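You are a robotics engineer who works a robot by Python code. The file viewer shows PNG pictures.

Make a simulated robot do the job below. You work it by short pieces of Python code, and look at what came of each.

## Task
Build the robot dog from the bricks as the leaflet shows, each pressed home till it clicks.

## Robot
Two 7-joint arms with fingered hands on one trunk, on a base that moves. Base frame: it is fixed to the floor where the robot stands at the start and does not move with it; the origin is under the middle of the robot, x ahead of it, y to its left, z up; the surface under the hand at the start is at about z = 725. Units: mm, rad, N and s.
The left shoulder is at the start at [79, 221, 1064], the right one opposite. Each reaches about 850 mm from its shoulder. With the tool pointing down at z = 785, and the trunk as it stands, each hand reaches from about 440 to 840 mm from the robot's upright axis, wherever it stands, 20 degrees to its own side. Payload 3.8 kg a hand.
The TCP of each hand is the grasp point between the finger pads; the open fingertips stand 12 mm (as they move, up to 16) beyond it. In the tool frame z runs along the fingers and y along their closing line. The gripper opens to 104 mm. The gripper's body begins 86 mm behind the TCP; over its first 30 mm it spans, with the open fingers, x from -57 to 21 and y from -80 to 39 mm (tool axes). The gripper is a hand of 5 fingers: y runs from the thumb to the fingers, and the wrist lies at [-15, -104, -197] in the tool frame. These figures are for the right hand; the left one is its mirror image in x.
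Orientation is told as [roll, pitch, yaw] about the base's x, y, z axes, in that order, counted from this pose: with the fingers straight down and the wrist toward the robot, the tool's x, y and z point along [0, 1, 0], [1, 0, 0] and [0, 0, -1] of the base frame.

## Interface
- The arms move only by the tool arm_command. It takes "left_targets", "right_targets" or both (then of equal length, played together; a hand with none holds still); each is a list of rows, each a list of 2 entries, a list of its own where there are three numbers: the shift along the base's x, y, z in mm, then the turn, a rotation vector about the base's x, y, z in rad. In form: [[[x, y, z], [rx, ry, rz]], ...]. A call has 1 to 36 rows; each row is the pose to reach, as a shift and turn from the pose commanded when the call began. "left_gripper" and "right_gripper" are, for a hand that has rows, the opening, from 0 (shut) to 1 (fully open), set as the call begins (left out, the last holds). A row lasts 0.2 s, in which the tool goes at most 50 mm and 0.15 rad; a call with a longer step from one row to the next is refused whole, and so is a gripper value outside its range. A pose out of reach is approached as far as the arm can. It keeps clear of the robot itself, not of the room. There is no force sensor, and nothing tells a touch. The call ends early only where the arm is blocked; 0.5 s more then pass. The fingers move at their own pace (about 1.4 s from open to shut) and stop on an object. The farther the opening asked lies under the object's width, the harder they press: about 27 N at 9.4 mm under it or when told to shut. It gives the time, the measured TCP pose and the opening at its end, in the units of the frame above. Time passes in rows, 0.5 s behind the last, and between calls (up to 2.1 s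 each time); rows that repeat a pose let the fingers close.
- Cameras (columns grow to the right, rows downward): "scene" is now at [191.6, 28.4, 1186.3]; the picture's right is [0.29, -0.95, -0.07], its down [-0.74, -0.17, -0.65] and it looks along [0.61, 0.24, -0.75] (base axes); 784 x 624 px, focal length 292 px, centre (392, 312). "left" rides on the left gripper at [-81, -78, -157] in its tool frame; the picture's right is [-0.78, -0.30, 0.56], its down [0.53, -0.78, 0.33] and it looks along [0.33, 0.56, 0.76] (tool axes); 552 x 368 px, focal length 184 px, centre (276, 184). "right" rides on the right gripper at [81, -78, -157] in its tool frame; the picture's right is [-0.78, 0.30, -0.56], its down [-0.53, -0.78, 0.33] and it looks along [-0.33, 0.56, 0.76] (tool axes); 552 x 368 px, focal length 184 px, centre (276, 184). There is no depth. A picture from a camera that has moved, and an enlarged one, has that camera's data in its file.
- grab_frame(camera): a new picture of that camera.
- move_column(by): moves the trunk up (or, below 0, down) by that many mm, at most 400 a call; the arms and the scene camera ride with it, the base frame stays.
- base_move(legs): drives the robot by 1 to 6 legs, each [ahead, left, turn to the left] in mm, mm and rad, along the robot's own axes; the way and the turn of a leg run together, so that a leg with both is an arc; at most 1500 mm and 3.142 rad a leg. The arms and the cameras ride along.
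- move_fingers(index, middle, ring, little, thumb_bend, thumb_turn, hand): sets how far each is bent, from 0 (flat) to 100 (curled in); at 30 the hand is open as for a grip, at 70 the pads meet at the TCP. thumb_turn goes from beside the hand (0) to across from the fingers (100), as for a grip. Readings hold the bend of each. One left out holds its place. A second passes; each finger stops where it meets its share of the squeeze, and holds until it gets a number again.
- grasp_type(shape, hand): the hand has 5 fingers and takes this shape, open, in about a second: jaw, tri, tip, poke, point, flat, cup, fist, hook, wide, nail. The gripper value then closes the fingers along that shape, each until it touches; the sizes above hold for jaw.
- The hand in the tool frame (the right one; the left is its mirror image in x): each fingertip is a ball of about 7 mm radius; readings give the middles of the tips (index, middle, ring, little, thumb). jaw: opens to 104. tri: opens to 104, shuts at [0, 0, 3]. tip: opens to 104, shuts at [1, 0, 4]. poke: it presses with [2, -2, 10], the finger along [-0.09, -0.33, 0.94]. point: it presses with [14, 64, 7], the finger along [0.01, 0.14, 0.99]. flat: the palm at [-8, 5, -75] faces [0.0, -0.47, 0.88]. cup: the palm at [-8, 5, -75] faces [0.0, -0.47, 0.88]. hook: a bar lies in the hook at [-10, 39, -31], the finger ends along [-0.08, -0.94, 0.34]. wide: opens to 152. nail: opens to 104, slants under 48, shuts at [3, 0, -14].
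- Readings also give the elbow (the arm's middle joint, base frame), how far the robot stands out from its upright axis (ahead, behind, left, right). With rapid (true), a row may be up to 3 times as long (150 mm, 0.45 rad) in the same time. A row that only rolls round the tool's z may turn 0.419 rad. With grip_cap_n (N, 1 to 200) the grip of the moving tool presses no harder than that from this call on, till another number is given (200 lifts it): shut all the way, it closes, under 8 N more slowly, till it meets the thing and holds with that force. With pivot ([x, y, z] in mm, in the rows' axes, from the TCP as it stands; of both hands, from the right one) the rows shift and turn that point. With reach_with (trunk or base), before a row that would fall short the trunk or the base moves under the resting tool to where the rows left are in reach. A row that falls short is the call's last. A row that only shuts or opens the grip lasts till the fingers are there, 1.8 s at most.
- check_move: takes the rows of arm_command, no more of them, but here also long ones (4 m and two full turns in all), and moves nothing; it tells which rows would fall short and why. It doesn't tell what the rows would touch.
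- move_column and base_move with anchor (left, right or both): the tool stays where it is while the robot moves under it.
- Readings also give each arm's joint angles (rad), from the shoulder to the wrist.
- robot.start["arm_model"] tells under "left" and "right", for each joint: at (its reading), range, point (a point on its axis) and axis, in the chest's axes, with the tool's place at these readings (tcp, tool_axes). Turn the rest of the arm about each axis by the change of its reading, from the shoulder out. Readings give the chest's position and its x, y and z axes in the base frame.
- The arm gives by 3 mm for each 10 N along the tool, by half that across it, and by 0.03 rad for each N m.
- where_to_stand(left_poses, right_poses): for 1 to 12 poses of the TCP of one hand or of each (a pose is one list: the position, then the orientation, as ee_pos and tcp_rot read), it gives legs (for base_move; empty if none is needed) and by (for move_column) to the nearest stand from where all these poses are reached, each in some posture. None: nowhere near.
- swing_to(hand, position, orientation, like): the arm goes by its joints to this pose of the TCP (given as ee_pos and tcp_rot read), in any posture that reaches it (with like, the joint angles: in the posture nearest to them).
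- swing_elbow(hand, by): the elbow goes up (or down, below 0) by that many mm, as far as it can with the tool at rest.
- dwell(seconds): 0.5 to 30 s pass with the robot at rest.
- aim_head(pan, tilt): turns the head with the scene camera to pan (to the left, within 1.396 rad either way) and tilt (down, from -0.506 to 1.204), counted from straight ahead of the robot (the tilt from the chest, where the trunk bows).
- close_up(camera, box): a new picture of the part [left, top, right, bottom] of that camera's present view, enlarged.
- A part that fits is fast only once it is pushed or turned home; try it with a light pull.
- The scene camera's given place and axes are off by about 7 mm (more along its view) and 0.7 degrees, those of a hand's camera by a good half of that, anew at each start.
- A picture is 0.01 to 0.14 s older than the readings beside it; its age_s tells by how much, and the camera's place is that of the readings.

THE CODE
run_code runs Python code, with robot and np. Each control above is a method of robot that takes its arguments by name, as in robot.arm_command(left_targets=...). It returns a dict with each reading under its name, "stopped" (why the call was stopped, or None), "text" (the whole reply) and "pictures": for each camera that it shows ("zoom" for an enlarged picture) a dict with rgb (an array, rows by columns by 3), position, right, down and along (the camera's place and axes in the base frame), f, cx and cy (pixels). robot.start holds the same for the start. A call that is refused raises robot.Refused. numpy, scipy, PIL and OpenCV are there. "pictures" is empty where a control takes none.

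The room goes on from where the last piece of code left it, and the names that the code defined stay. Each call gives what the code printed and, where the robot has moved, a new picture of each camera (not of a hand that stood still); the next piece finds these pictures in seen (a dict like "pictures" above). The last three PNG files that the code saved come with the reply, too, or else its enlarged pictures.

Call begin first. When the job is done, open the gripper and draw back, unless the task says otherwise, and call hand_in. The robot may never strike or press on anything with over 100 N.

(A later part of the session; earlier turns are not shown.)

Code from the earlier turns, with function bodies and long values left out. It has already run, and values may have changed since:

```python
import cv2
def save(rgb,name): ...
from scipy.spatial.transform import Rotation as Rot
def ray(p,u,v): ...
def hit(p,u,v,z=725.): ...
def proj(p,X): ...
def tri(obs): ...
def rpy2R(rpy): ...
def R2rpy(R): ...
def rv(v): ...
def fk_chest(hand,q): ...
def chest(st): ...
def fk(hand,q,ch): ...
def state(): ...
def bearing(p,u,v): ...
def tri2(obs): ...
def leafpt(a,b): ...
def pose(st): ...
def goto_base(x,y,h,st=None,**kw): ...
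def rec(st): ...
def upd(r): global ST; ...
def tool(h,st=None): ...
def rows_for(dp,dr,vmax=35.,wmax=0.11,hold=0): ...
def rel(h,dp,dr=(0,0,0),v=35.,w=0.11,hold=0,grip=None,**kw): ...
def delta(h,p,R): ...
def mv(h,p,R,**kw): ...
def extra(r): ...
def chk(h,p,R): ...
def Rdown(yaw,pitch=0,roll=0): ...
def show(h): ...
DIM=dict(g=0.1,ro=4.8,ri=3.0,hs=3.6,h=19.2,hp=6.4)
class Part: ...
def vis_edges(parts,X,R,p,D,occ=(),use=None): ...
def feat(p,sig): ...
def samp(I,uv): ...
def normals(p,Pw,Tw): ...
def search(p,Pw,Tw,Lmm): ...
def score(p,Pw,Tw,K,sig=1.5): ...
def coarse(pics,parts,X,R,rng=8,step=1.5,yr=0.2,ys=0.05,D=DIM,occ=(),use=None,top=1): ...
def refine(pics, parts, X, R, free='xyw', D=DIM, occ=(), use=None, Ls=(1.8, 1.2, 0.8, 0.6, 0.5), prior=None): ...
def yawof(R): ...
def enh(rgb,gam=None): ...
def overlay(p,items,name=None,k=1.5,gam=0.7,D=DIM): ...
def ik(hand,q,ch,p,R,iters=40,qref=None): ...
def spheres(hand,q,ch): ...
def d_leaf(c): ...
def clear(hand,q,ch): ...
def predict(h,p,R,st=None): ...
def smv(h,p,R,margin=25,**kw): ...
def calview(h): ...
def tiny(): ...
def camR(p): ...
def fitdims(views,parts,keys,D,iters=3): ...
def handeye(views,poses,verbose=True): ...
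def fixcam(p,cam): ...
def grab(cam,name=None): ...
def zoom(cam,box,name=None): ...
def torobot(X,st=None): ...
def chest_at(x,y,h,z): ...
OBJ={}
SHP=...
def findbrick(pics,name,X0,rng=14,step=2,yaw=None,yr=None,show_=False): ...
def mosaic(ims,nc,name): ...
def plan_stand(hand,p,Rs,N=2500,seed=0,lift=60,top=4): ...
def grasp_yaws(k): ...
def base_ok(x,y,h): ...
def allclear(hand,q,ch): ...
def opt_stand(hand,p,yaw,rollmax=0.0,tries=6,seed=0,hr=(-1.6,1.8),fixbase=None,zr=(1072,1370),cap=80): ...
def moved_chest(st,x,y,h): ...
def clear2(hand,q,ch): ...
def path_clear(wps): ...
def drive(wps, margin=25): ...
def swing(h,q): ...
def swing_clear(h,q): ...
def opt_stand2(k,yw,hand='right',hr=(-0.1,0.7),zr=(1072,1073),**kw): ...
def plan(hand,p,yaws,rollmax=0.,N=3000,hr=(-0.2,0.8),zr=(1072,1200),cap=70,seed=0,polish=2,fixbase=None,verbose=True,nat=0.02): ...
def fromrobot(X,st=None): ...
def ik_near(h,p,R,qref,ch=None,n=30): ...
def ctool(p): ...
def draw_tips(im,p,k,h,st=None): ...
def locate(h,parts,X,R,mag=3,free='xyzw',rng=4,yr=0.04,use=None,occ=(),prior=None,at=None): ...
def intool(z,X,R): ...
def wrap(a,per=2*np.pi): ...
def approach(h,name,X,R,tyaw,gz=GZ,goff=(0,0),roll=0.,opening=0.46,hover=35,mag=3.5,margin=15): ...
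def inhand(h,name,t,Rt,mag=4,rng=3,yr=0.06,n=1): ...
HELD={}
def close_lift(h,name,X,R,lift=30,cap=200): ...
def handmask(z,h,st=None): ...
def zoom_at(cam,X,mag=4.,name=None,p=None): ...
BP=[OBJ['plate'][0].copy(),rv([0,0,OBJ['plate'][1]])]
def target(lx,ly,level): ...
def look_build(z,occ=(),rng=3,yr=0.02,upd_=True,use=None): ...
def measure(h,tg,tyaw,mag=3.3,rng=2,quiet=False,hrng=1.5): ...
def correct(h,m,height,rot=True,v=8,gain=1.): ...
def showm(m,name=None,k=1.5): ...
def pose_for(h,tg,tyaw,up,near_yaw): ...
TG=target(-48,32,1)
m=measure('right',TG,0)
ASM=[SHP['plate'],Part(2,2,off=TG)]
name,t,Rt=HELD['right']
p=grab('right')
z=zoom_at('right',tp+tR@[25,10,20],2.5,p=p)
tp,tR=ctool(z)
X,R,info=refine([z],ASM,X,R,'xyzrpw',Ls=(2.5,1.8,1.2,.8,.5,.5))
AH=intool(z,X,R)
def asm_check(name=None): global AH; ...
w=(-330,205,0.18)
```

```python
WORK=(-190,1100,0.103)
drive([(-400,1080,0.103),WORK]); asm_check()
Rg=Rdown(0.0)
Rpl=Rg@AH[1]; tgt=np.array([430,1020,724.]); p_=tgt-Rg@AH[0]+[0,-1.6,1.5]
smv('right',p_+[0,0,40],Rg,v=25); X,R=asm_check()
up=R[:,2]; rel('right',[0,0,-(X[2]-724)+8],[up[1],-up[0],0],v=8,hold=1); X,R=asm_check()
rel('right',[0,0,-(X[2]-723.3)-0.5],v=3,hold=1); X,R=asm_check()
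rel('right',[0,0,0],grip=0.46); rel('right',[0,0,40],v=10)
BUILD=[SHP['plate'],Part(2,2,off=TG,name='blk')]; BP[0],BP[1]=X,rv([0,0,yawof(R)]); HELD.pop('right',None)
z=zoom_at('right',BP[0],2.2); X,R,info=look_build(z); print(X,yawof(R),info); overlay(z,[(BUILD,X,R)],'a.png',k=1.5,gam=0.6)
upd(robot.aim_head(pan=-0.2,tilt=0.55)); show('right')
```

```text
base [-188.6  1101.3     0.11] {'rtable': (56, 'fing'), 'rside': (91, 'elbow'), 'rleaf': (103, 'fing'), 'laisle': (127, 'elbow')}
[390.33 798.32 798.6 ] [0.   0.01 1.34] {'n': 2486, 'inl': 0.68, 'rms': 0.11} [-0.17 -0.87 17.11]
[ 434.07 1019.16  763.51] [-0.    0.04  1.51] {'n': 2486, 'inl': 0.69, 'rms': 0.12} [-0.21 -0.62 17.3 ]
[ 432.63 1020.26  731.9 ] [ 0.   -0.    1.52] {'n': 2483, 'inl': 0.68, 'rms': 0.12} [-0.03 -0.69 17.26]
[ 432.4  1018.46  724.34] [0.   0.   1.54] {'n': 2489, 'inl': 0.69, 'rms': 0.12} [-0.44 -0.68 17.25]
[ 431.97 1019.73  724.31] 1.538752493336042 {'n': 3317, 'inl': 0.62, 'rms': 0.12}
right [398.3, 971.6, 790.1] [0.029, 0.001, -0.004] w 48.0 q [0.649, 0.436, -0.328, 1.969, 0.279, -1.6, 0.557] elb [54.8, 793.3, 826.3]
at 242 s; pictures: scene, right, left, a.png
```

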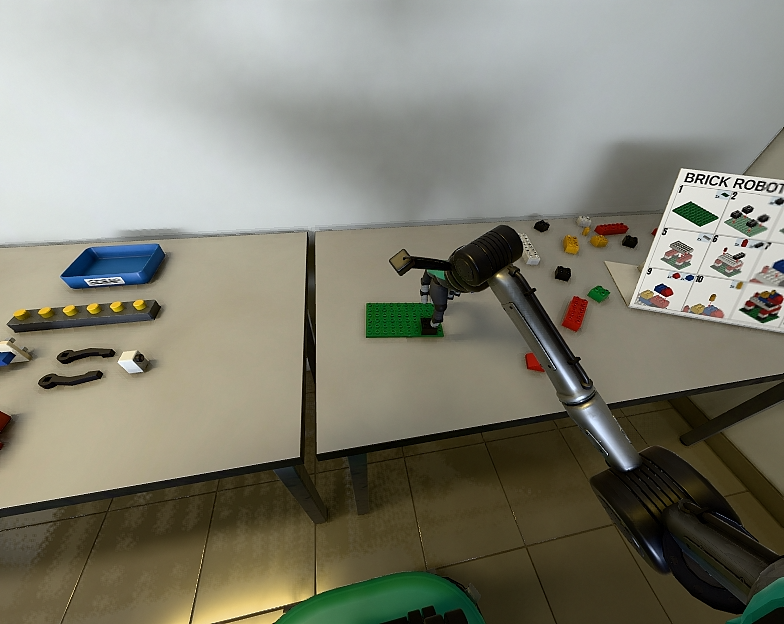

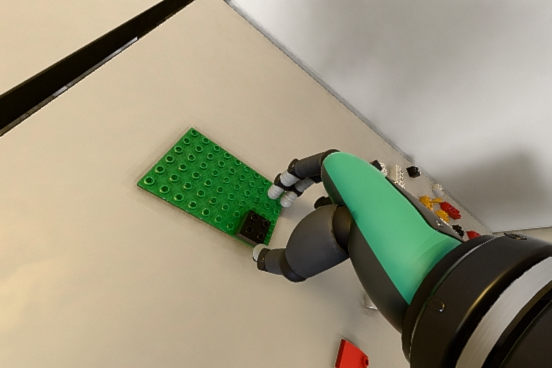

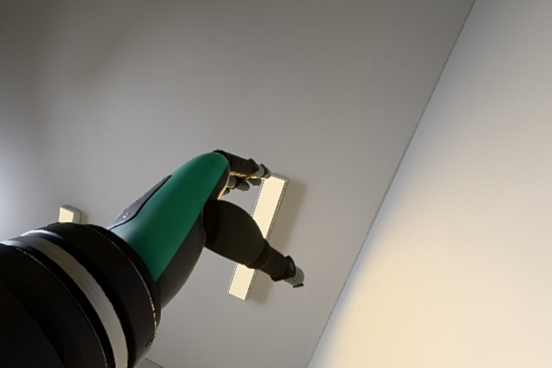

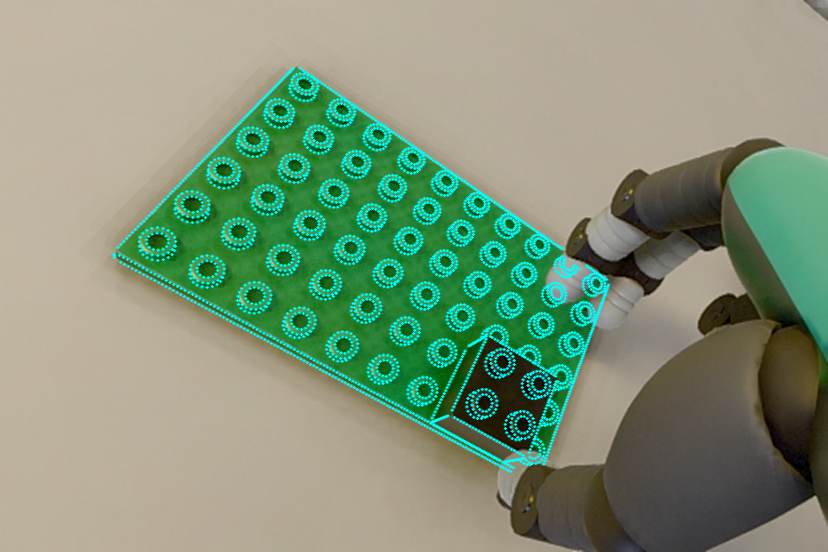

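```python
def build_top(): return 724+max(q.off[2]+(DIM['hp'] if q.kind=='plate' else 19.2) for q in BUILD)+4.4
def d_build(c):
    l=rv([0,0,-yawof(BP[1])])@(c-BP[0]); return np.linalg.norm([max(0,abs(l[0])-80),max(0,abs(l[1])-48),max(0,c[2]-build_top())])
_clear2=clear2;_clear=clear
def addbuild(best,hand,q,ch,skip=()):
    for c,r,tag in spheres(hand,q,ch):
        if tag in skip: continue
        v=d_build(c)-r-(15 if tag=='fing' and hand in HELD else 0)
        if 'build' not in best or v<best['build'][0]: best['build']=(round(float(v)),tag)
    return best
def clear2(hand,q,ch): return addbuild(_clear2(hand,q,ch),hand,q,ch)
def clear(hand,q,ch): return addbuild(_clear(hand,q,ch),hand,q,ch,skip=('fing','palm'))
def survey(h,name,rng=14,yr=0.2,mag=3,show_=True):
    X,y=OBJ[name]; z=zoom_at(h,X+[0,0,10],mag)
    X,R,info=findbrick([z],name,X,rng=rng,yaw=y,yr=yr if SHP[name].kind!='round' else 0); print('survey',name,X,round(yawof(R),3),info)
    OBJ[name]=(X,yawof(R))
    if show_: overlay(z,[([SHP[name]],X,R)],'b.png',k=1,gam=0.6)
    return X,R,info
smv('right',[400,950,830],Rdown(-0.3))
drive([(-130,880,0.0)])
X,y=OBJ['blkL']; print(predict('right',X+[0,0,70],Rdown(-0.47)))
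smv('right',X+[-10,-15,90],Rdown(-0.47)); show('right')
X,R,info=survey('right','blkL')
```

```text
base [-128.9  878.5    0. ] {'rtable': (61, 'elbow'), 'rbuild': (63, 'fing'), 'base': (135, ''), 'rleaf': (153, 'palm')}
(array([ 1.06,  0.33, -0.34,  1.25,  0.12, -1.44,  0.63]), np.float64(5.2535597110446866e-05), {'leaf': (86, 'palm'), 'back': (250, 'fing'), 'side': (793, 'palm'), 'table': (79, 'elbow'), 'build': (260, 'cam')})
right [572.6, 574.8, 816.0] [0.004, 0.003, -0.469] w 48.0 q [1.058, 0.363, -0.297, 1.316, 0.141, -1.501, 0.593] elb [167.7, 564.2, 891.4]
survey blkL [572.34 585.01 724.  ] -0.47 {'n': 368, 'inl': 0.53, 'rms': 0.13}
at 248 s; pictures: scene, right, left, b.png
```

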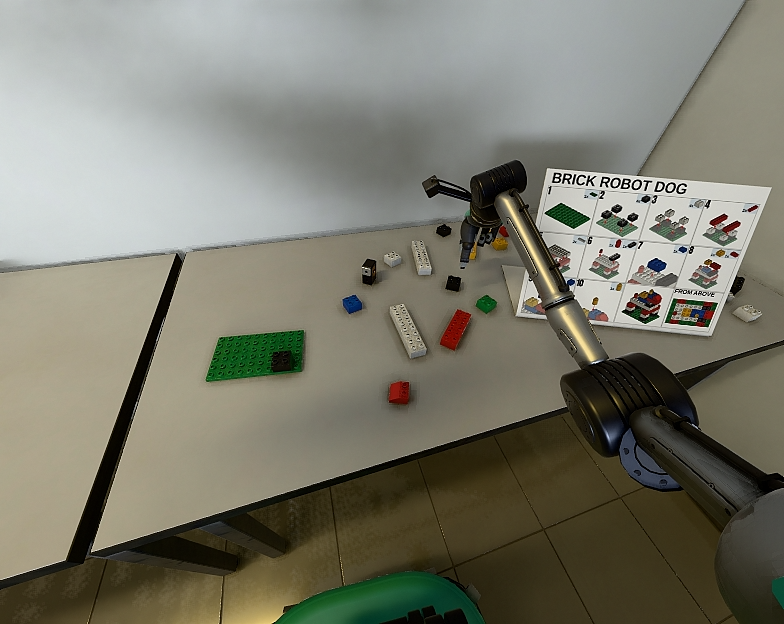

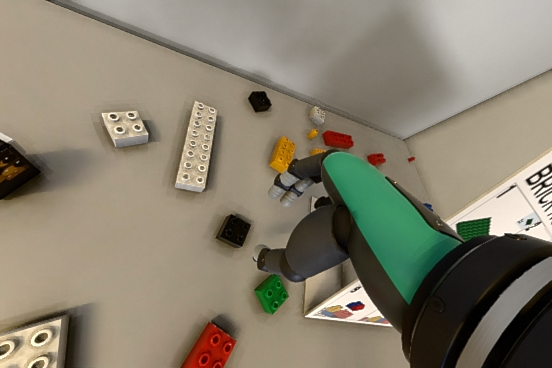

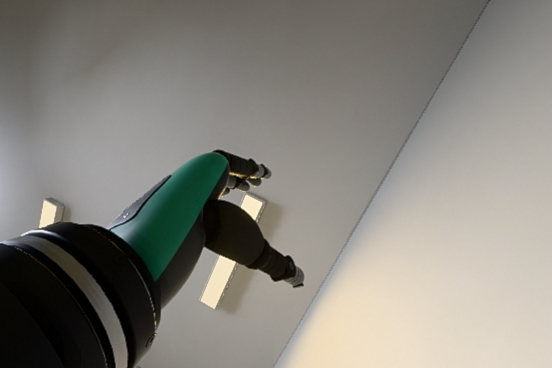

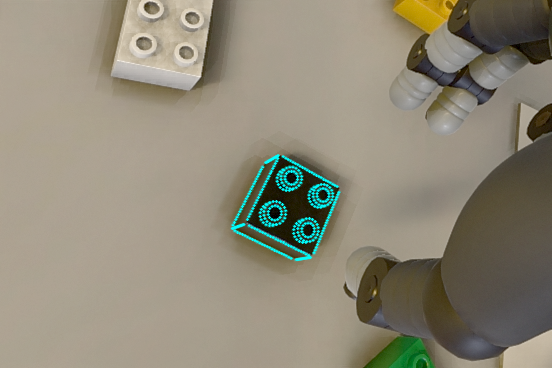

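```python
def search(p,Pw,Tw,Lmm):
    uv,t,n=normals(p,Pw,Tw)
    sc=p['f']/np.mean((Pw-p['position'])@p['along']); L=max(Lmm*sc,2.0)
    s=np.arange(-np.ceil(L)-1,np.ceil(L)+1.01,0.5)
    if 'lin' not in p: p['lin']=cv2.GaussianBlur(p['rgb'].astype(np.float32),(0,0),0.9)
    I=p['lin']
    pr=sum(samp(I,uv[:,None]+s[None,:,None]*n[:,None]+k*t[:,None]) for k in(-1,0,1))/3
    pr=pr/(pr.mean(1,keepdims=True)+14)
    g=np.linalg.norm(pr[:,2:]-pr[:,:-2],axis=2); s=s[1:-1]
    pk=(g[:,1:-1]>=g[:,:-2])&(g[:,1:-1]>=g[:,2:])
    val=np.where(pk,np.minimum(g[:,1:-1],0.25)**0.7*np.exp(-0.5*(s[1:-1]/(0.7*L))**2),0); k=val.argmax(1)+1; ii=np.arange(len(k))
    g0,g1,g2=g[ii,k-1],g[ii,k],g[ii,k+1]
    off=s[k]+0.5*np.clip(0.5*(g0-g2)/(g0-2*g1+g2-1e-9),-1,1)
    w=np.clip((g1-0.012)/0.06,0,1)*(val.max(1)>0)
    return uv+off[:,None]*n,n,w,sc
# depth bias test on the clicked brick
zz=m['z']; q=m['q']; Xb,Rb=m['Xb'],m['Rb']
for i in range(3):
    Xb,Rb,ib=refine([zz],q,Xb,Rb,'xyzrpw',prior=dict(r=0.01,p=0.01),Ls=(1.0,0.7,0.5,.5))
Xq,Rq,_=refine([zz],[SHP['plate']],m['X'],m['R'],'xyzrpw',occ=[(q,Xb,Rb)],Ls=(1,.7,.5))
print('clicked brick, free fit',Rq.T@(Xb-Xq)-TG,ib)
for k in ['blkA','w22b','red26b','yr','w28b','w22a']: survey('right',k,rng=18,mag=5,show_=False)
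pp=grab('right'); 
X,y=OBJ['blkL']
X,R=approach('right','blkL',X,rv([0,0,y]),-0.47)
close_lift('right','blkL',X,R)
```

```text
clicked brick, free fit [-1.28 -1.19 -1.55] {'n': 328, 'inl': 0.73, 'rms': 0.1}
survey blkA [815.07 529.64 724.  ] 0.507 {'n': 354, 'inl': 0.52, 'rms': 0.16}
survey w22b [844.53 368.07 724.  ] -0.348 {'n': 352, 'inl': 0.64, 'rms': 0.14}
survey red26b [794.78 302.31 724.  ] -1.418 {'n': 855, 'inl': 0.57, 'rms': 0.16}
survey yr [782.04 397.22 724.  ] 0.0 {'n': 157, 'inl': 0.45, 'rms': 0.12}
survey w28b [706.06 633.68 724.  ] -0.101 {'n': 996, 'inl': 0.71, 'rms': 0.09}
survey w22a [690.14 712.8  724.  ] 0.482 {'n': 367, 'inl': 0.75, 'rms': 0.12}
 approach [572.35 586.14 723.98] -0.469 {'n': 366, 'inl': 0.62, 'rms': 0.12} [  1.06   0.89 -21.43] [ 0.01 -0.    0.  ]
 approach [571.9  586.43 723.95] -0.466 {'n': 366, 'inl': 0.61, 'rms': 0.16} [  0.07   1.09 -13.16] [-0.    0.    0.01]
 approach [572.92 586.03 723.92] -0.47 {'n': 366, 'inl': 0.66, 'rms': 0.14} [-0.48 -0.56 -0.84] [ 0.01 -0.   -0.01]
 in hand [ 0.46 -1.26 16.79] tilt/yaw world [  -6.    1. -508.] {'n': 328, 'inl': 0.69, 'rms': 0.14} w 23.4 [7.9, 19.2, 4.2] [-9.1, 17.8, 3.4] [1.0, -22.1, 3.2]
 in hand [ 0.22 -1.24 16.77] tilt/yaw world [ -11.    0. -503.] {'n': 329, 'inl': 0.69, 'rms': 0.14} w 22.8 [7.9, 19.2, 4.2] [-9.1, 17.8, 3.4] [0.3, -22.0, 3.2]
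at 255 s; pictures: scene, right, a.png
```

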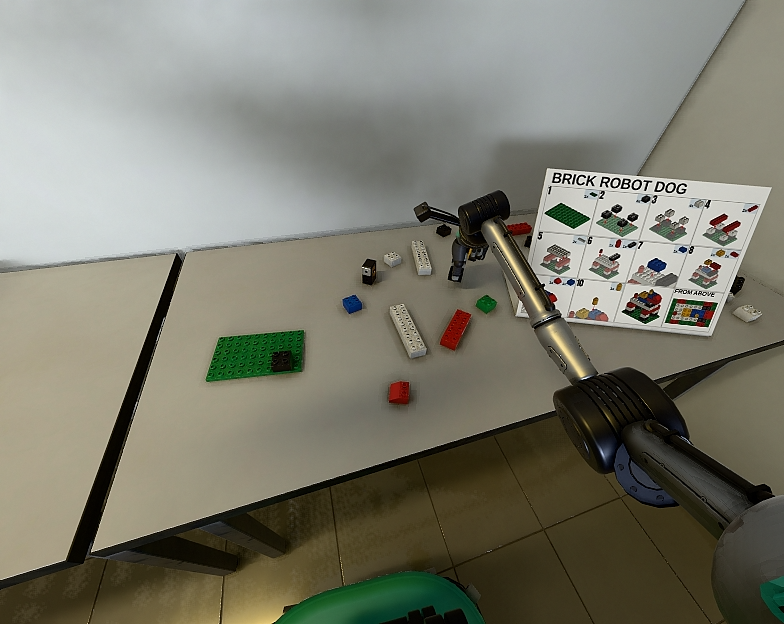

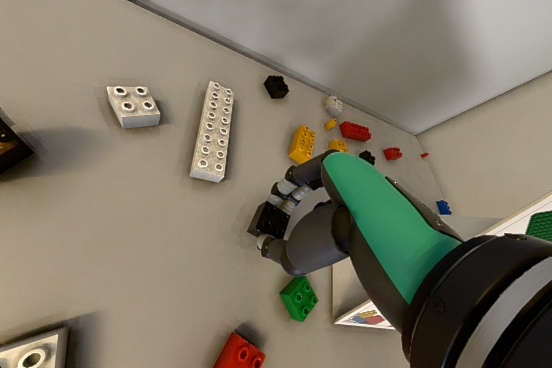

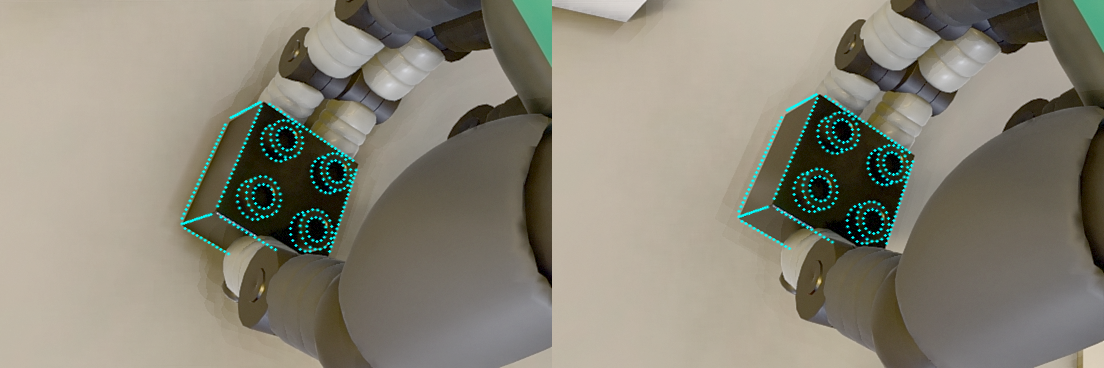

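```python
def measure(h,tg,tyaw,mag=3.3,rng=2,quiet=False,hrng=1.5,zs=0.02,tag=''):
    name,t,Rt=HELD[h]; q=[SHP[name]]; rnd=q[0].kind=='round'
    p=grab(h); tp,tR=ctool(p); z=zoom_at(h,tp+tR@(t+[4,0,0]),mag,p=p); tp,tR=ctool(z)
    Xb,Rb=coarse([z],q,tp+tR@t,tR@Rt,rng=hrng,step=0.75,yr=0 if rnd else 0.03,ys=0.03)
    Xb,Rb,ib=refine([z],q,Xb,Rb,'xyzrp' if rnd else 'xyzrpw',prior=dict(z=zs,r=0.01,p=0.01),Ls=(1.5,1.0,0.7,0.5))
    tn,Rn=intool(z,Xb,Rb); tn[2]=t[2]; HELD[h]=(name,tn,Rn)
    X,R,it=look_build(z,[(q,Xb,Rb)],rng=rng)
    e=R.T@(Xb-X)-tg; Rrel=R.T@Rb; per=np.pi/2 if q[0].nx==q[0].ny and q[0].kind=='box' else (np.pi if q[0].kind=='box' else 2*np.pi)
    ey=0 if rnd else wrap(yawof(Rrel)-tyaw,per); up=Rrel[:,2]; er=np.array([-up[1],up[0],ey])
    if not quiet: print(tag,'err',e,'mrad',np.round(er*1000),'inl',ib['inl'],it['inl'],'hand',tn[:2],'build',np.round(X,1),round(yawof(R),3))
    return dict(z=z,e=e,er=er,X=X,R=R,Xb=Xb,Rb=Rb,q=q,tp=tp,ib=ib,it=it)
def align(h,tg,tyaw,near,mag=3.3,tol=0.45,up0=25):
    p_,Rg=pose_for(h,tg,tyaw,up0,near); cur=tool(h)[0]
    hi=max(cur[2],p_[2]); 
    if np.linalg.norm((cur-p_)[:2])>15:
        hi=max(hi,build_top()+45)
        if hi>cur[2]+5: smv(h,[cur[0],cur[1],hi],tool(h)[1])
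        smv(h,[p_[0],p_[1],hi],Rg)
    if abs(tool(h)[0][2]-p_[2])>3 or np.linalg.norm((cur-p_)[:2])<=15: smv(h,p_,Rg,v=15,margin=15)
    m=measure(h,tg,tyaw,mag,rng=5,tag='hover'); 
    if m['it']['inl']<0.35 or m['ib']['inl']<0.3: showm(m,'a.png',2); raise Exception('poor fit')
    correct(h,m,11); m=measure(h,tg,tyaw,mag,tag='11'); correct(h,m,6.5)
    for k in range(5):
        m=measure(h,tg,tyaw,mag,tag='6.5')
        L=8*max(m['q'][0].nx,m['q'][0].ny)
        if np.abs(m['e'][:2]).max()<tol and abs(m['er'][2])*L<0.4: break
        correct(h,m,6.5,rot=np.abs(m['er']).max()*L>0.3)
    return m
def press(h,tg,tyaw,m,maxover=12,step=2.5,mag=3.3):
    cmd=m['e'][2]; d=cmd-2.5; rel(h,[0,0,-d],v=2,hold=1); cmd-=d; m=measure(h,tg,tyaw,mag,tag='cmd %.1f'%cmd)
    while cmd>-maxover:
        rel(h,[0,0,-step],hold=1); cmd-=step; m=measure(h,tg,tyaw,mag,tag='cmd %.1f'%cmd)
        if m['e'][2]<0.8 and cmd<-5.5: break
    return m,cmd
def seat(h,parts_new=None,mag=3,name=None,at=None):
    # height of the newest parts over their seats, their sideways place being fixed by the studs
    new=parts_new or BUILD[-1:]; old=[q for q in BUILD if q not in new]
    z=zoom_at(h,BP[0]+BP[1]@(new[0].off if at is None else at),mag)
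    X,R,info=look_build(z,use=old); out=[]
    for q in new:
        sc=[]
        hs=np.arange(-1.5,5.1,0.25)
        for dz in hs:
            q2=Part(q.nx,q.ny,q.kind,q.off+[0,0,dz],q.yaw)
            P,T,K=vis_edges([q2]+[o for o in BUILD if o is not q and o.off[2]>=q.off[2]],X,R,z,DIM,use=[q2]); sc.append(score(z,P@R.T+X,T@R.T,K,1.0) if len(P)>10 else 0)
        k=int(np.argmax(sc)); out.append(hs[k]); print('seat',q.name,'dz',hs[k],'score',round(sc[k],2),'at0',round(sc[6],2),'at2.5',round(sc[16],2),info)
    if name: overlay(z,[(BUILD,X,R)],name,k=1.5,gam=0.6)
    return out
def finish(h,tg,tyaw,cmd,opening=0.42,pull=True,mag=3.3):
    name=HELD[h][0]; q=SHP[name]
    if pull:
        rel(h,[0,0,-cmd+3.5],v=3,hold=2); m=measure(h,tg,tyaw,mag,tag='pull +3.5'); rel(h,[0,0,-4],v=3,hold=1)
    else: rel(h,[0,0,-cmd-0.5],v=3,hold=1)
    rel(h,[0,0,0],grip=opening); rel(h,[0,0,22],v=8); HELD.pop(h)
    BUILD.append(Part(q.nx,q.ny,q.kind,tg,tyaw,name))
    return seat(h,name='a.png')
smv('right',[560,640,830],Rdown(-0.3))
drive([WORK])
TG=target(48,32,1)
m=align('right',TG,0,0.0)
m,cmd=press('right',TG,0,m); showm(m,'a.png');
```

```text
base [-193.7 1102.9    0.1] {'rbuild': (53, 'fing'), 'rtable': (64, 'fing'), 'rleaf': (126, 'palm'), 'base': (135, '')}
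hover err [-0.12 -0.6  25.6 ] mrad [11. -1. 17.] inl 0.63 0.62 hand [ 0.87 -1.69] build [ 432.4 1020.6  723.6] 1.54
11 err [ 0.38 -0.32 10.57] mrad [ 2. -2. -1.] inl 0.59 0.62 hand [ 0.91 -1.76] build [ 432.3 1019.3  723.3] 1.54
6.5 err [ 0.7  -0.01  7.23] mrad [ 3. -4. -1.] inl 0.59 0.62 hand [ 0.92 -1.79] build [ 432.7 1020.8  722.8] 1.54
6.5 err [-0.01  0.79  6.69] mrad [ 6. -4. -3.] inl 0.61 0.63 hand [ 0.93 -1.82] build [ 431.7 1019.4  721.7] 1.54
6.5 err [-0.11 -0.25  6.22] mrad [ 7. -5. -2.] inl 0.61 0.63 hand [ 0.94 -1.83] build [ 433.3 1019.4  723.2] 1.538
cmd 2.5 err [-0.01 -0.6   4.58] mrad [ 9. -7.  2.] inl 0.61 0.63 hand [ 0.81 -1.72] build [ 431.4 1019.3  723.2] 1.538
cmd 0.0 err [-0.26 -0.85  4.21] mrad [  8. -10.  -6.] inl 0.63 0.62 hand [ 0.33 -1.59] build [ 433.1 1019.2  722.5] 1.541
cmd -2.5 err [-0.41 -1.05  3.96] mrad [  8. -13.  -6.] inl 0.64 0.61 hand [-0.11 -1.46] build [ 432.7 1019.1  722.3] 1.541
cmd -5.0 err [-0.51 -1.15  3.75] mrad [  6. -13.  -7.] inl 0.68 0.61 hand [-0.37 -1.33] build [ 433.7 1018.9  723.3] 1.539
cmd -7.5 err [-0.59 -1.35  3.45] mrad [  4. -11.  -7.] inl 0.69 0.61 hand [-0.59 -1.25] build [ 433.7 1018.9  723.3] 1.539
cmd -10.0 err [-0.83 -1.63  3.04] mrad [ 3. -7. -7.] inl 0.69 0.62 hand [-0.81 -1.1 ] build [ 432.  1019.5  722.3] 1.54
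cmd -12.5 err [-1.25 -2.12  2.14] mrad [ 1. -1. -2.] inl 0.69 0.62 hand [-0.62 -1.24] build [ 432.9 1020.   724.1] 1.54
at 269 s; pictures: scene, right, left, a.png
```

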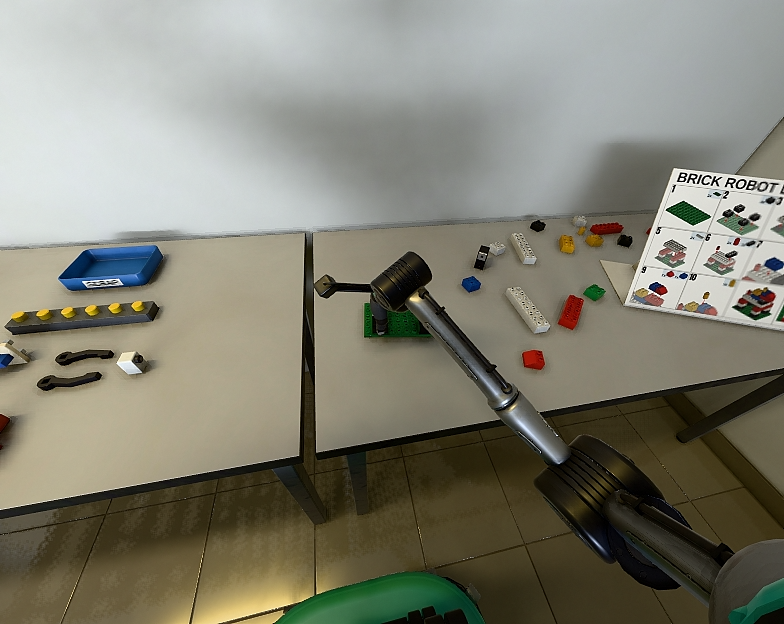

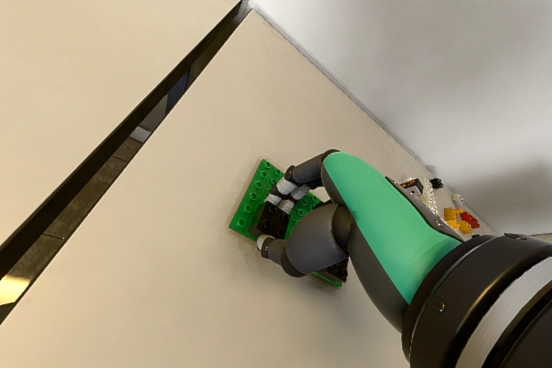

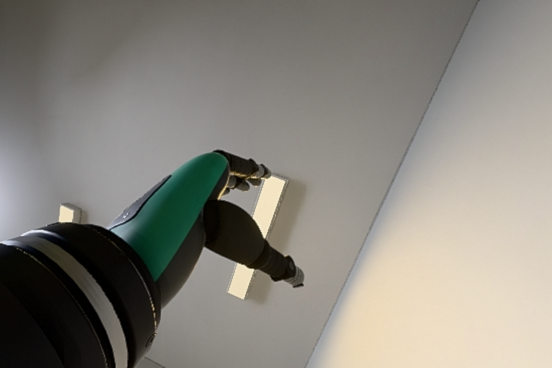

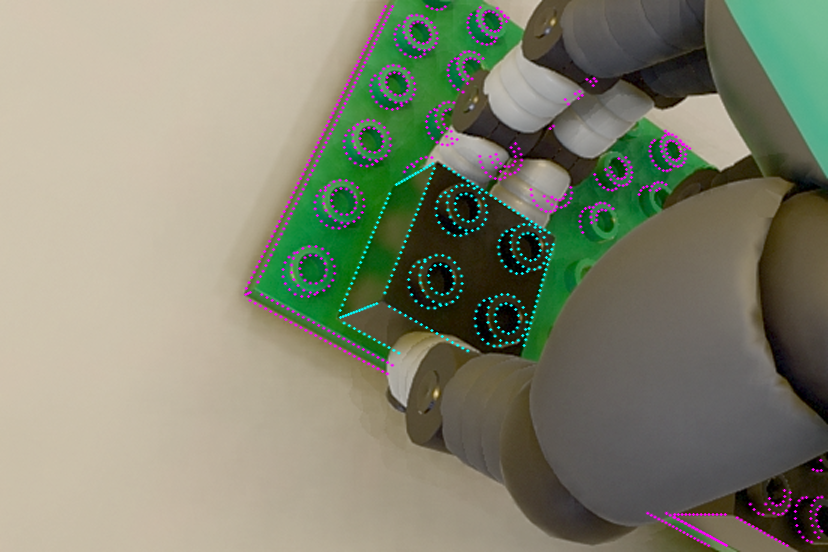

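```python
HS=4.4
def reanchor(h,m,height):
    cam=m['z']['position']; r=m['Xb']+[0,0,15]-cam; r/=r[2]; d=r*(height-m['e'][2])
    m['Xb']=m['Xb']+d; m['e']=m['e']+m['R'].T@d; HELD[h]=(HELD[h][0],*intool(m['z'],m['Xb'],m['Rb'])); print('  reanchored',m['e'],HELD[h][1])
rel('right',[0,0,12],v=4,hold=1); cmd+=12
m=measure('right',TG,0,tag='cmd %.1f'%cmd); reanchor('right',m,HS)
rel('right',[0,0,1.5],v=4,hold=1); cmd+=1.5
m=measure('right',TG,0,tag='cmd %.1f'%cmd)
for k in range(5):
    d=-m['e'][:2]; d=d/np.linalg.norm(d)*0.5
    rel('right',m['R']@[d[0],d[1],0],hold=1); m=measure('right',TG,0,tag='slide')
    if m['e'][2]<3.4: break
showm(m,'a.png');
```

```text
cmd -0.5 err [-1.12 -1.49  3.05] mrad [10.  4.  6.] inl 0.71 0.62 hand [-0.1 -1.6] build [ 432.9 1020.1  723.9] 1.538
  reanchored [-0.47 -0.85  4.4 ] [ 0.58 -2.21 15.43]
cmd 1.0 err [-0.67 -0.04  4.76] mrad [13.  7.  3.] inl 0.64 0.61 hand [ 0.57 -2.4 ] build [ 433.1 1020.   723.7] 1.539
slide err [0.11 0.63 4.19] mrad [20. 11. -5.] inl 0.63 0.64 hand [ 0.58 -2.54] build [ 433.6 1020.4  723. ] 1.542
slide err [0.1  0.66 4.18] mrad [23. 13. -7.] inl 0.63 0.64 hand [ 0.56 -2.59] build [ 433.7 1020.4  723. ] 1.542
slide err [0.09 0.65 4.1 ] mrad [25. 15. -8.] inl 0.65 0.63 hand [ 0.55 -2.61] build [ 433.6 1020.4  723.1] 1.542
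slide err [0.17 0.78 4.31] mrad [30. 17. -9.] inl 0.64 0.62 hand [ 0.53 -2.7 ] build [ 433.3 1017.9  723.7] 1.545
slide err [0.16 0.76 4.25] mrad [31. 18. -9.] inl 0.64 0.63 hand [ 0.51 -2.71] build [ 433.8 1017.9  723.6] 1.546
at 273 s; pictures: scene, a.png
```

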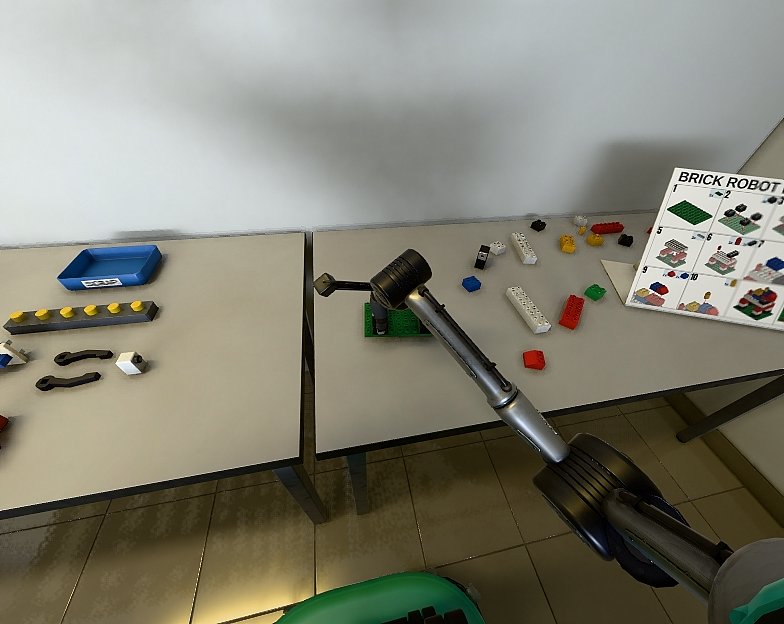

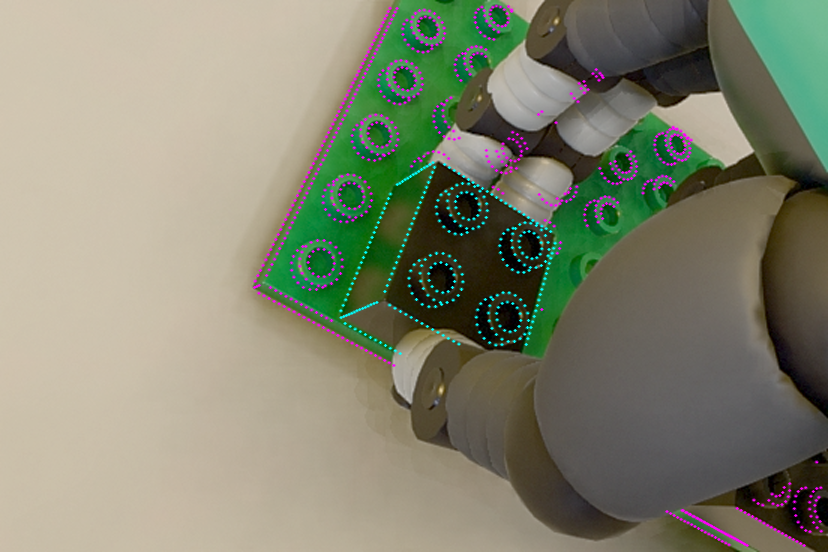

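```python
rel('right',m['R']@[0,1.0,0],hold=1); m=measure('right',TG,0,tag='ease')
for k in range(6):
    rel('right',[0,0,-2],hold=1); cmd-=2; m=measure('right',TG,0,tag='cmd %.1f'%cmd)
    if m['e'][2]<1.0: break
showm(m,'a.png'); show('right')
```

```text
ease err [0.17 0.8  4.3 ] mrad [ 32.  18. -12.] inl 0.62 0.62 hand [ 0.5  -2.69] build [ 433.9 1017.9  723.6] 1.546
cmd -1.0 err [0.23 0.82 4.11] mrad [ 27.  21. -11.] inl 0.66 0.63 hand [ 0.61 -2.66] build [ 434.8 1018.7  724.1] 1.544
cmd -3.0 err [0.03 0.54 3.46] mrad [ 24.  20. -12.] inl 0.67 0.62 hand [ 0.42 -2.57] build [ 435.1 1019.6  723.8] 1.544
cmd -5.0 err [0.05 0.54 1.76] mrad [ 24.  24. -12.] inl 0.66 0.6 hand [ 0.3 -2.6] build [ 433.5 1019.9  722.6] 1.547
cmd -7.0 err [-0.14  0.47  0.44] mrad [ 20.  21. -17.] inl 0.66 0.62 hand [ 0.28 -2.51] build [ 434.1 1019.3  723.3] 1.546
right [405.1, 1065.8, 747.3] [0.016, -0.012, -0.013] w 22.3 q [0.724, 0.25, -0.557, 1.775, 0.066, -1.525, 0.689] elb [68.1, 849.4, 819.7]
at 276 s; pictures: scene, right, a.png
```

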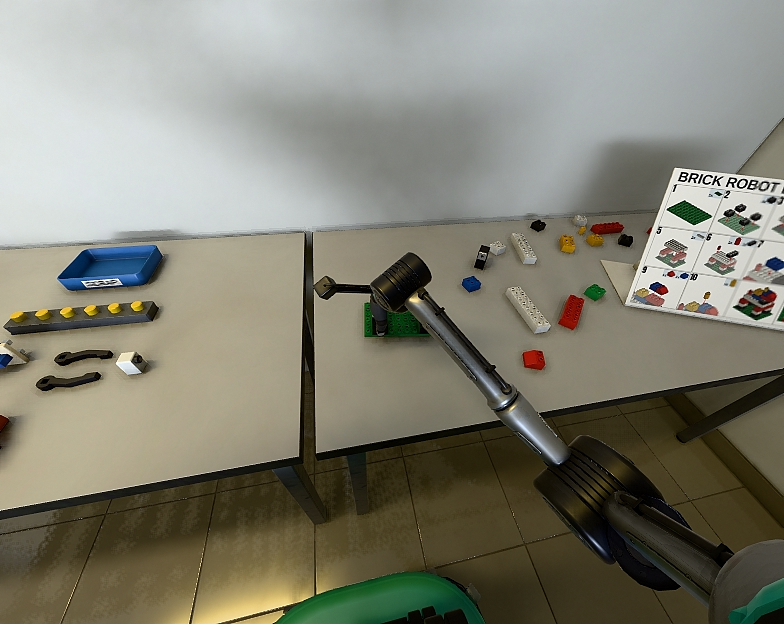

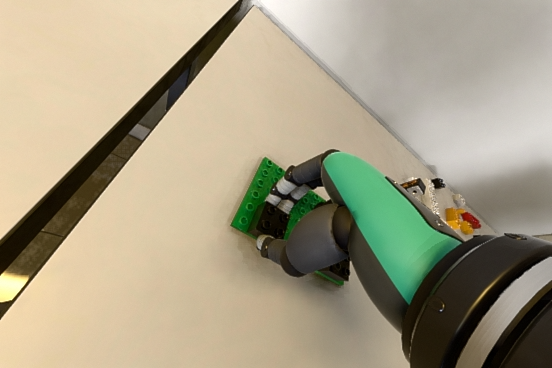

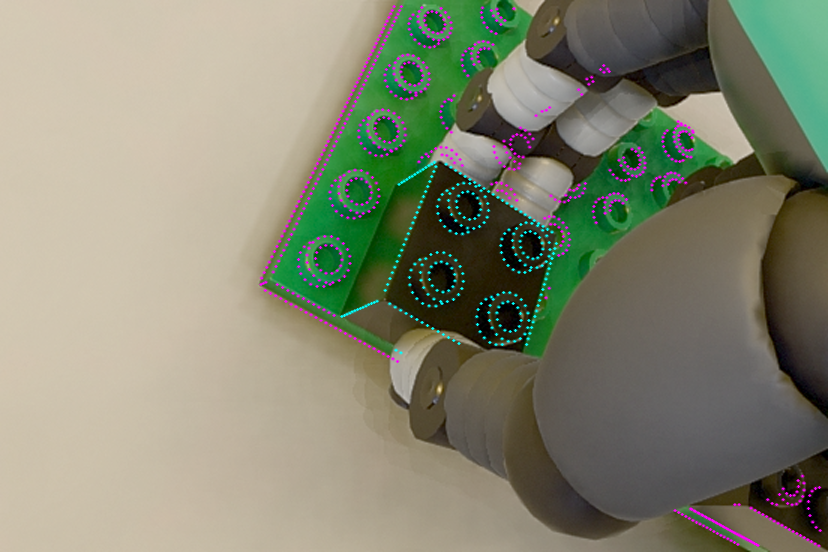

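```python
rel('right',[0,0,-2],hold=1); cmd-=2; m=measure('right',TG,0,tag='cmd %.1f'%cmd); Mclick=m
finish('right',TG,0,cmd+1.0)
```

```text
cmd -9.0 err [-0.16  0.37  0.19] mrad [ 16.  19. -17.] inl 0.66 0.6 hand [ 0.18 -2.58] build [ 434.2 1019.3  723.4] 1.546
pull +3.5 err [0.47 1.79 3.2 ] mrad [ 30.  17. -17.] inl 0.58 0.57 hand [ 0.94 -2.85] build [ 432.9 1019.1  723.9] 1.532
seat blkL dz 0.0 score 0.58 at0 0.58 at2.5 0.41 {'n': 1356, 'inl': 0.59, 'rms': 0.13}
at 281 s; pictures: scene, right, a.png
```

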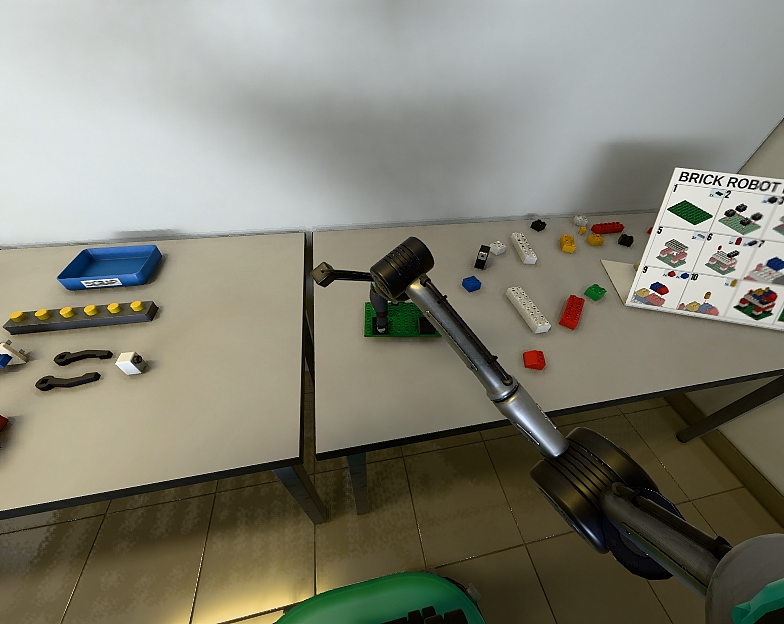

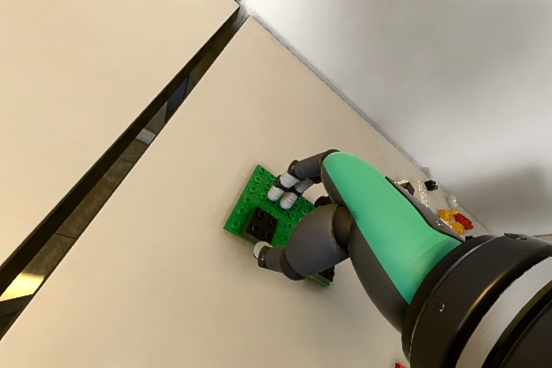

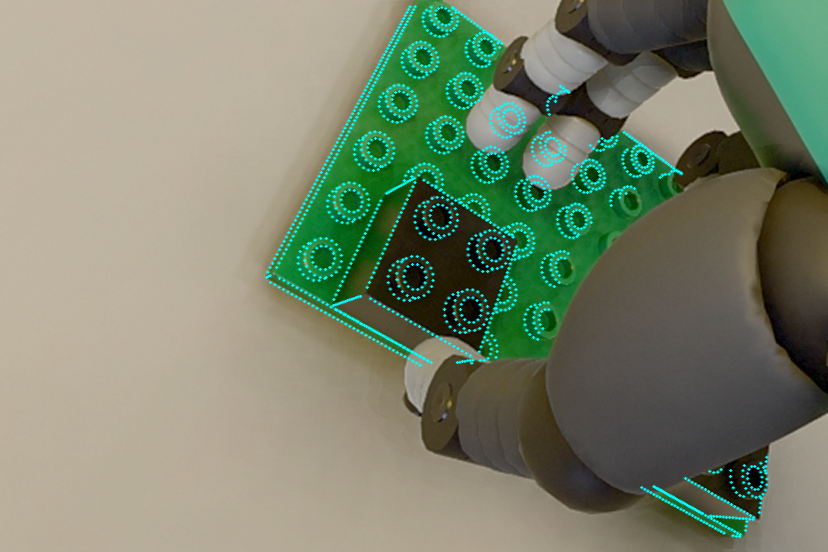

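```python
z=zoom_at('right',BP[0]+BP[1]@(TG+[3,0,8]),6)
z3=zoom_at('right',BP[0]+BP[1]@(TG+[3,0,8]),3)
X,R,info=refine([z3,z],BUILD,BP[0],BP[1],'xyzrpw',use=BUILD[:1],Ls=(1,.7,.5,.5)); print(X,np.round(Rot.from_matrix(R).as_euler('xyz')*1000),info)
P,T,K=vis_edges(BUILD,X,R,z,DIM,use=BUILD[-1:]); q,n,w,sc=search(z,P@R.T+X,T@R.T,0.7)
uv=proj(z,P@R.T+X); r=((q-uv)*n).sum(1)/sc; Pl=P-TG
cen=proj(z,X+R@(TG+[0,0,10]))[0]; sgn=np.sign(((uv-cen)*n).sum(1))
for nm,mm in [('top+X',(K==0)&(Pl[:,0]>15.8)),('top-X',(K==0)&(Pl[:,0]<-15.8)),('top+Y',(K==0)&(Pl[:,1]>15.8)),('top-Y',(K==0)&(Pl[:,1]<-15.8)),('bot+X',(K==2)&(Pl[:,0]>15.8)),('bot+Y',(K==2)&(Pl[:,1]>15.8))]:
    if mm.sum(): print(nm,mm.sum(),'outward',np.median((r*sgn)[mm]).round(2),w[mm].mean().round(2))
im=overlay(z,[(BUILD,X,R)],k=2,gam=0.5); save(im,'a.png')
```

```text
[ 432.61 1018.41  721.25] [   2.    2. 1522.] {'n': 2001, 'inl': 0.63, 'rms': 0.12}
top+X 24 outward -0.19 1.0
top-X 24 outward 0.01 1.0
top+Y 24 outward -0.17 0.81
top-Y 24 outward -0.08 1.0
bot+X 24 outward -0.22 1.0
bot+Y 24 outward 0.0 0.8
at 281 s; pictures: a.png
```

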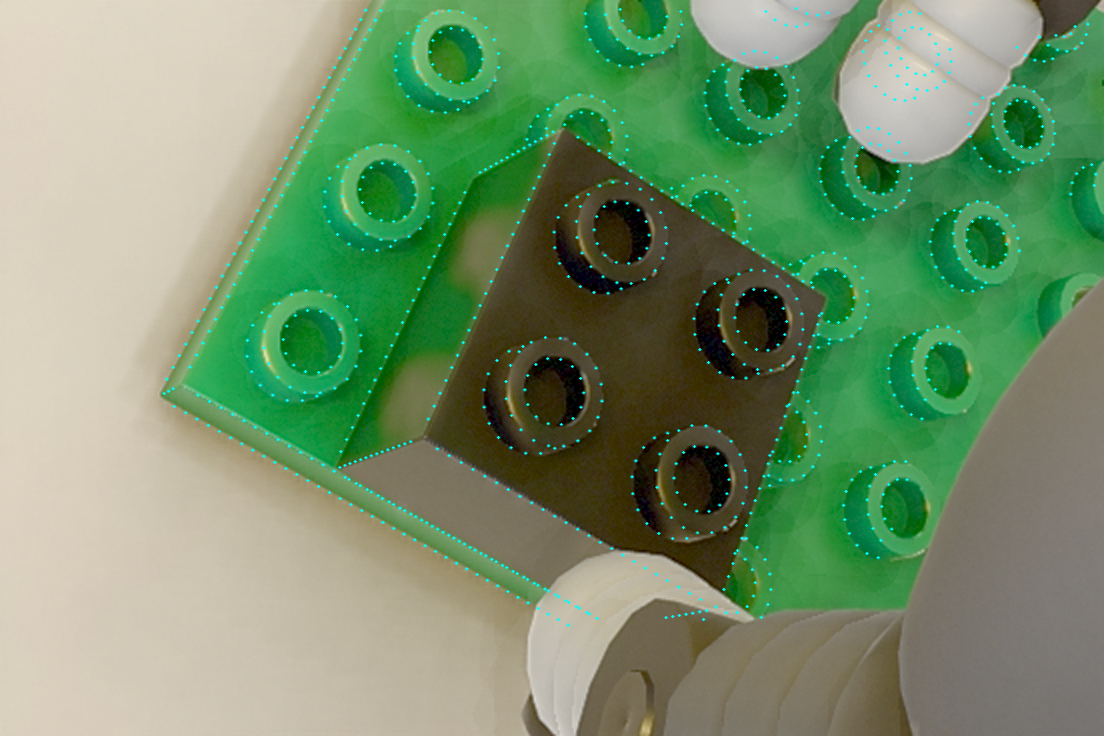

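```python
_edges=Part.edges
def edges2(s,D,step=1.2):
    key=(tuple(sorted(D.items())),step)
    if getattr(s,'_k',None)!=key:
        P,T,K=_edges(s,D,step)
        if s.kind=='plate': mm=(K!=2)&(K!=1); P,T,K=P[mm],T[mm],K[mm]
        s._k,s._e=key,(P,T,K)
    return s._e
Part.edges=edges2
q=[SHP['blkL']]
for g in [0.1,0.2,0.3]:
    D=dict(DIM,g=g)
    for zz,X0,R0_ in [(Mclick['z'],Mclick['X'],Mclick['R']),(z,X,R),(z3,X,R)]:
        Xq,Rq,_=refine([zz],BUILD,X0,R0_,'xyzrpw',use=BUILD[:1],D=D,Ls=(1,.7,.5,.5),prior=dict(r=0.001,p=0.001))
        Xb,Rb,ib=refine([zz],q,Xq+Rq@TG,Rq,'xyzw',D=D,Ls=(1,.7,.5,.5,.5))
        Xc,Rc,ic=refine([zz],q,Xq+Rq@TG,Rq,'xyw',D=D,Ls=(1,.7,.5,.5,.5))
        print(g,'free z',Rq.T@(Xb-Xq)-TG,round(1000*yawof(Rq.T@Rb)),'fixed z',Rq.T@(Xc-Xq)-TG,round(1000*yawof(Rq.T@Rc)),ic['inl'])
```

```text
0.1 free z [-1.05 -1.1  -2.01] 1 fixed z [0.04 0.   0.  ] 1 0.59
0.1 free z [-0.51 -0.4  -0.88] 0 fixed z [-0.19 -0.   -0.  ] -1 0.77
0.1 free z [-1.08 -1.08 -2.26] -1 fixed z [-0.07  0.04 -0.  ] -2 0.57
0.2 free z [-0.67 -0.75 -1.25] 1 fixed z [-0.08 -0.06 -0.  ] -2 0.71
0.2 free z [-0.25 -0.16 -0.24] 0 fixed z [-0.16 -0.05 -0.  ] -1 0.79
0.2 free z [-0.64 -0.59 -1.16] 0 fixed z [-0.2  -0.04 -0.  ] -2 0.67
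0.3 free z [-0.17 -0.29 -0.34] 0 fixed z [-0.02 -0.11  0.  ] 0 0.73
0.3 free z [0.01 0.07 0.39] 0 fixed z [-0.14 -0.1  -0.  ] 1 0.8
0.3 free z [-0.26 -0.16 -0.18] 1 fixed z [-0.19 -0.09 -0.  ] 1 0.7
at 281 s; pictures: none, as the robot has not moved
```

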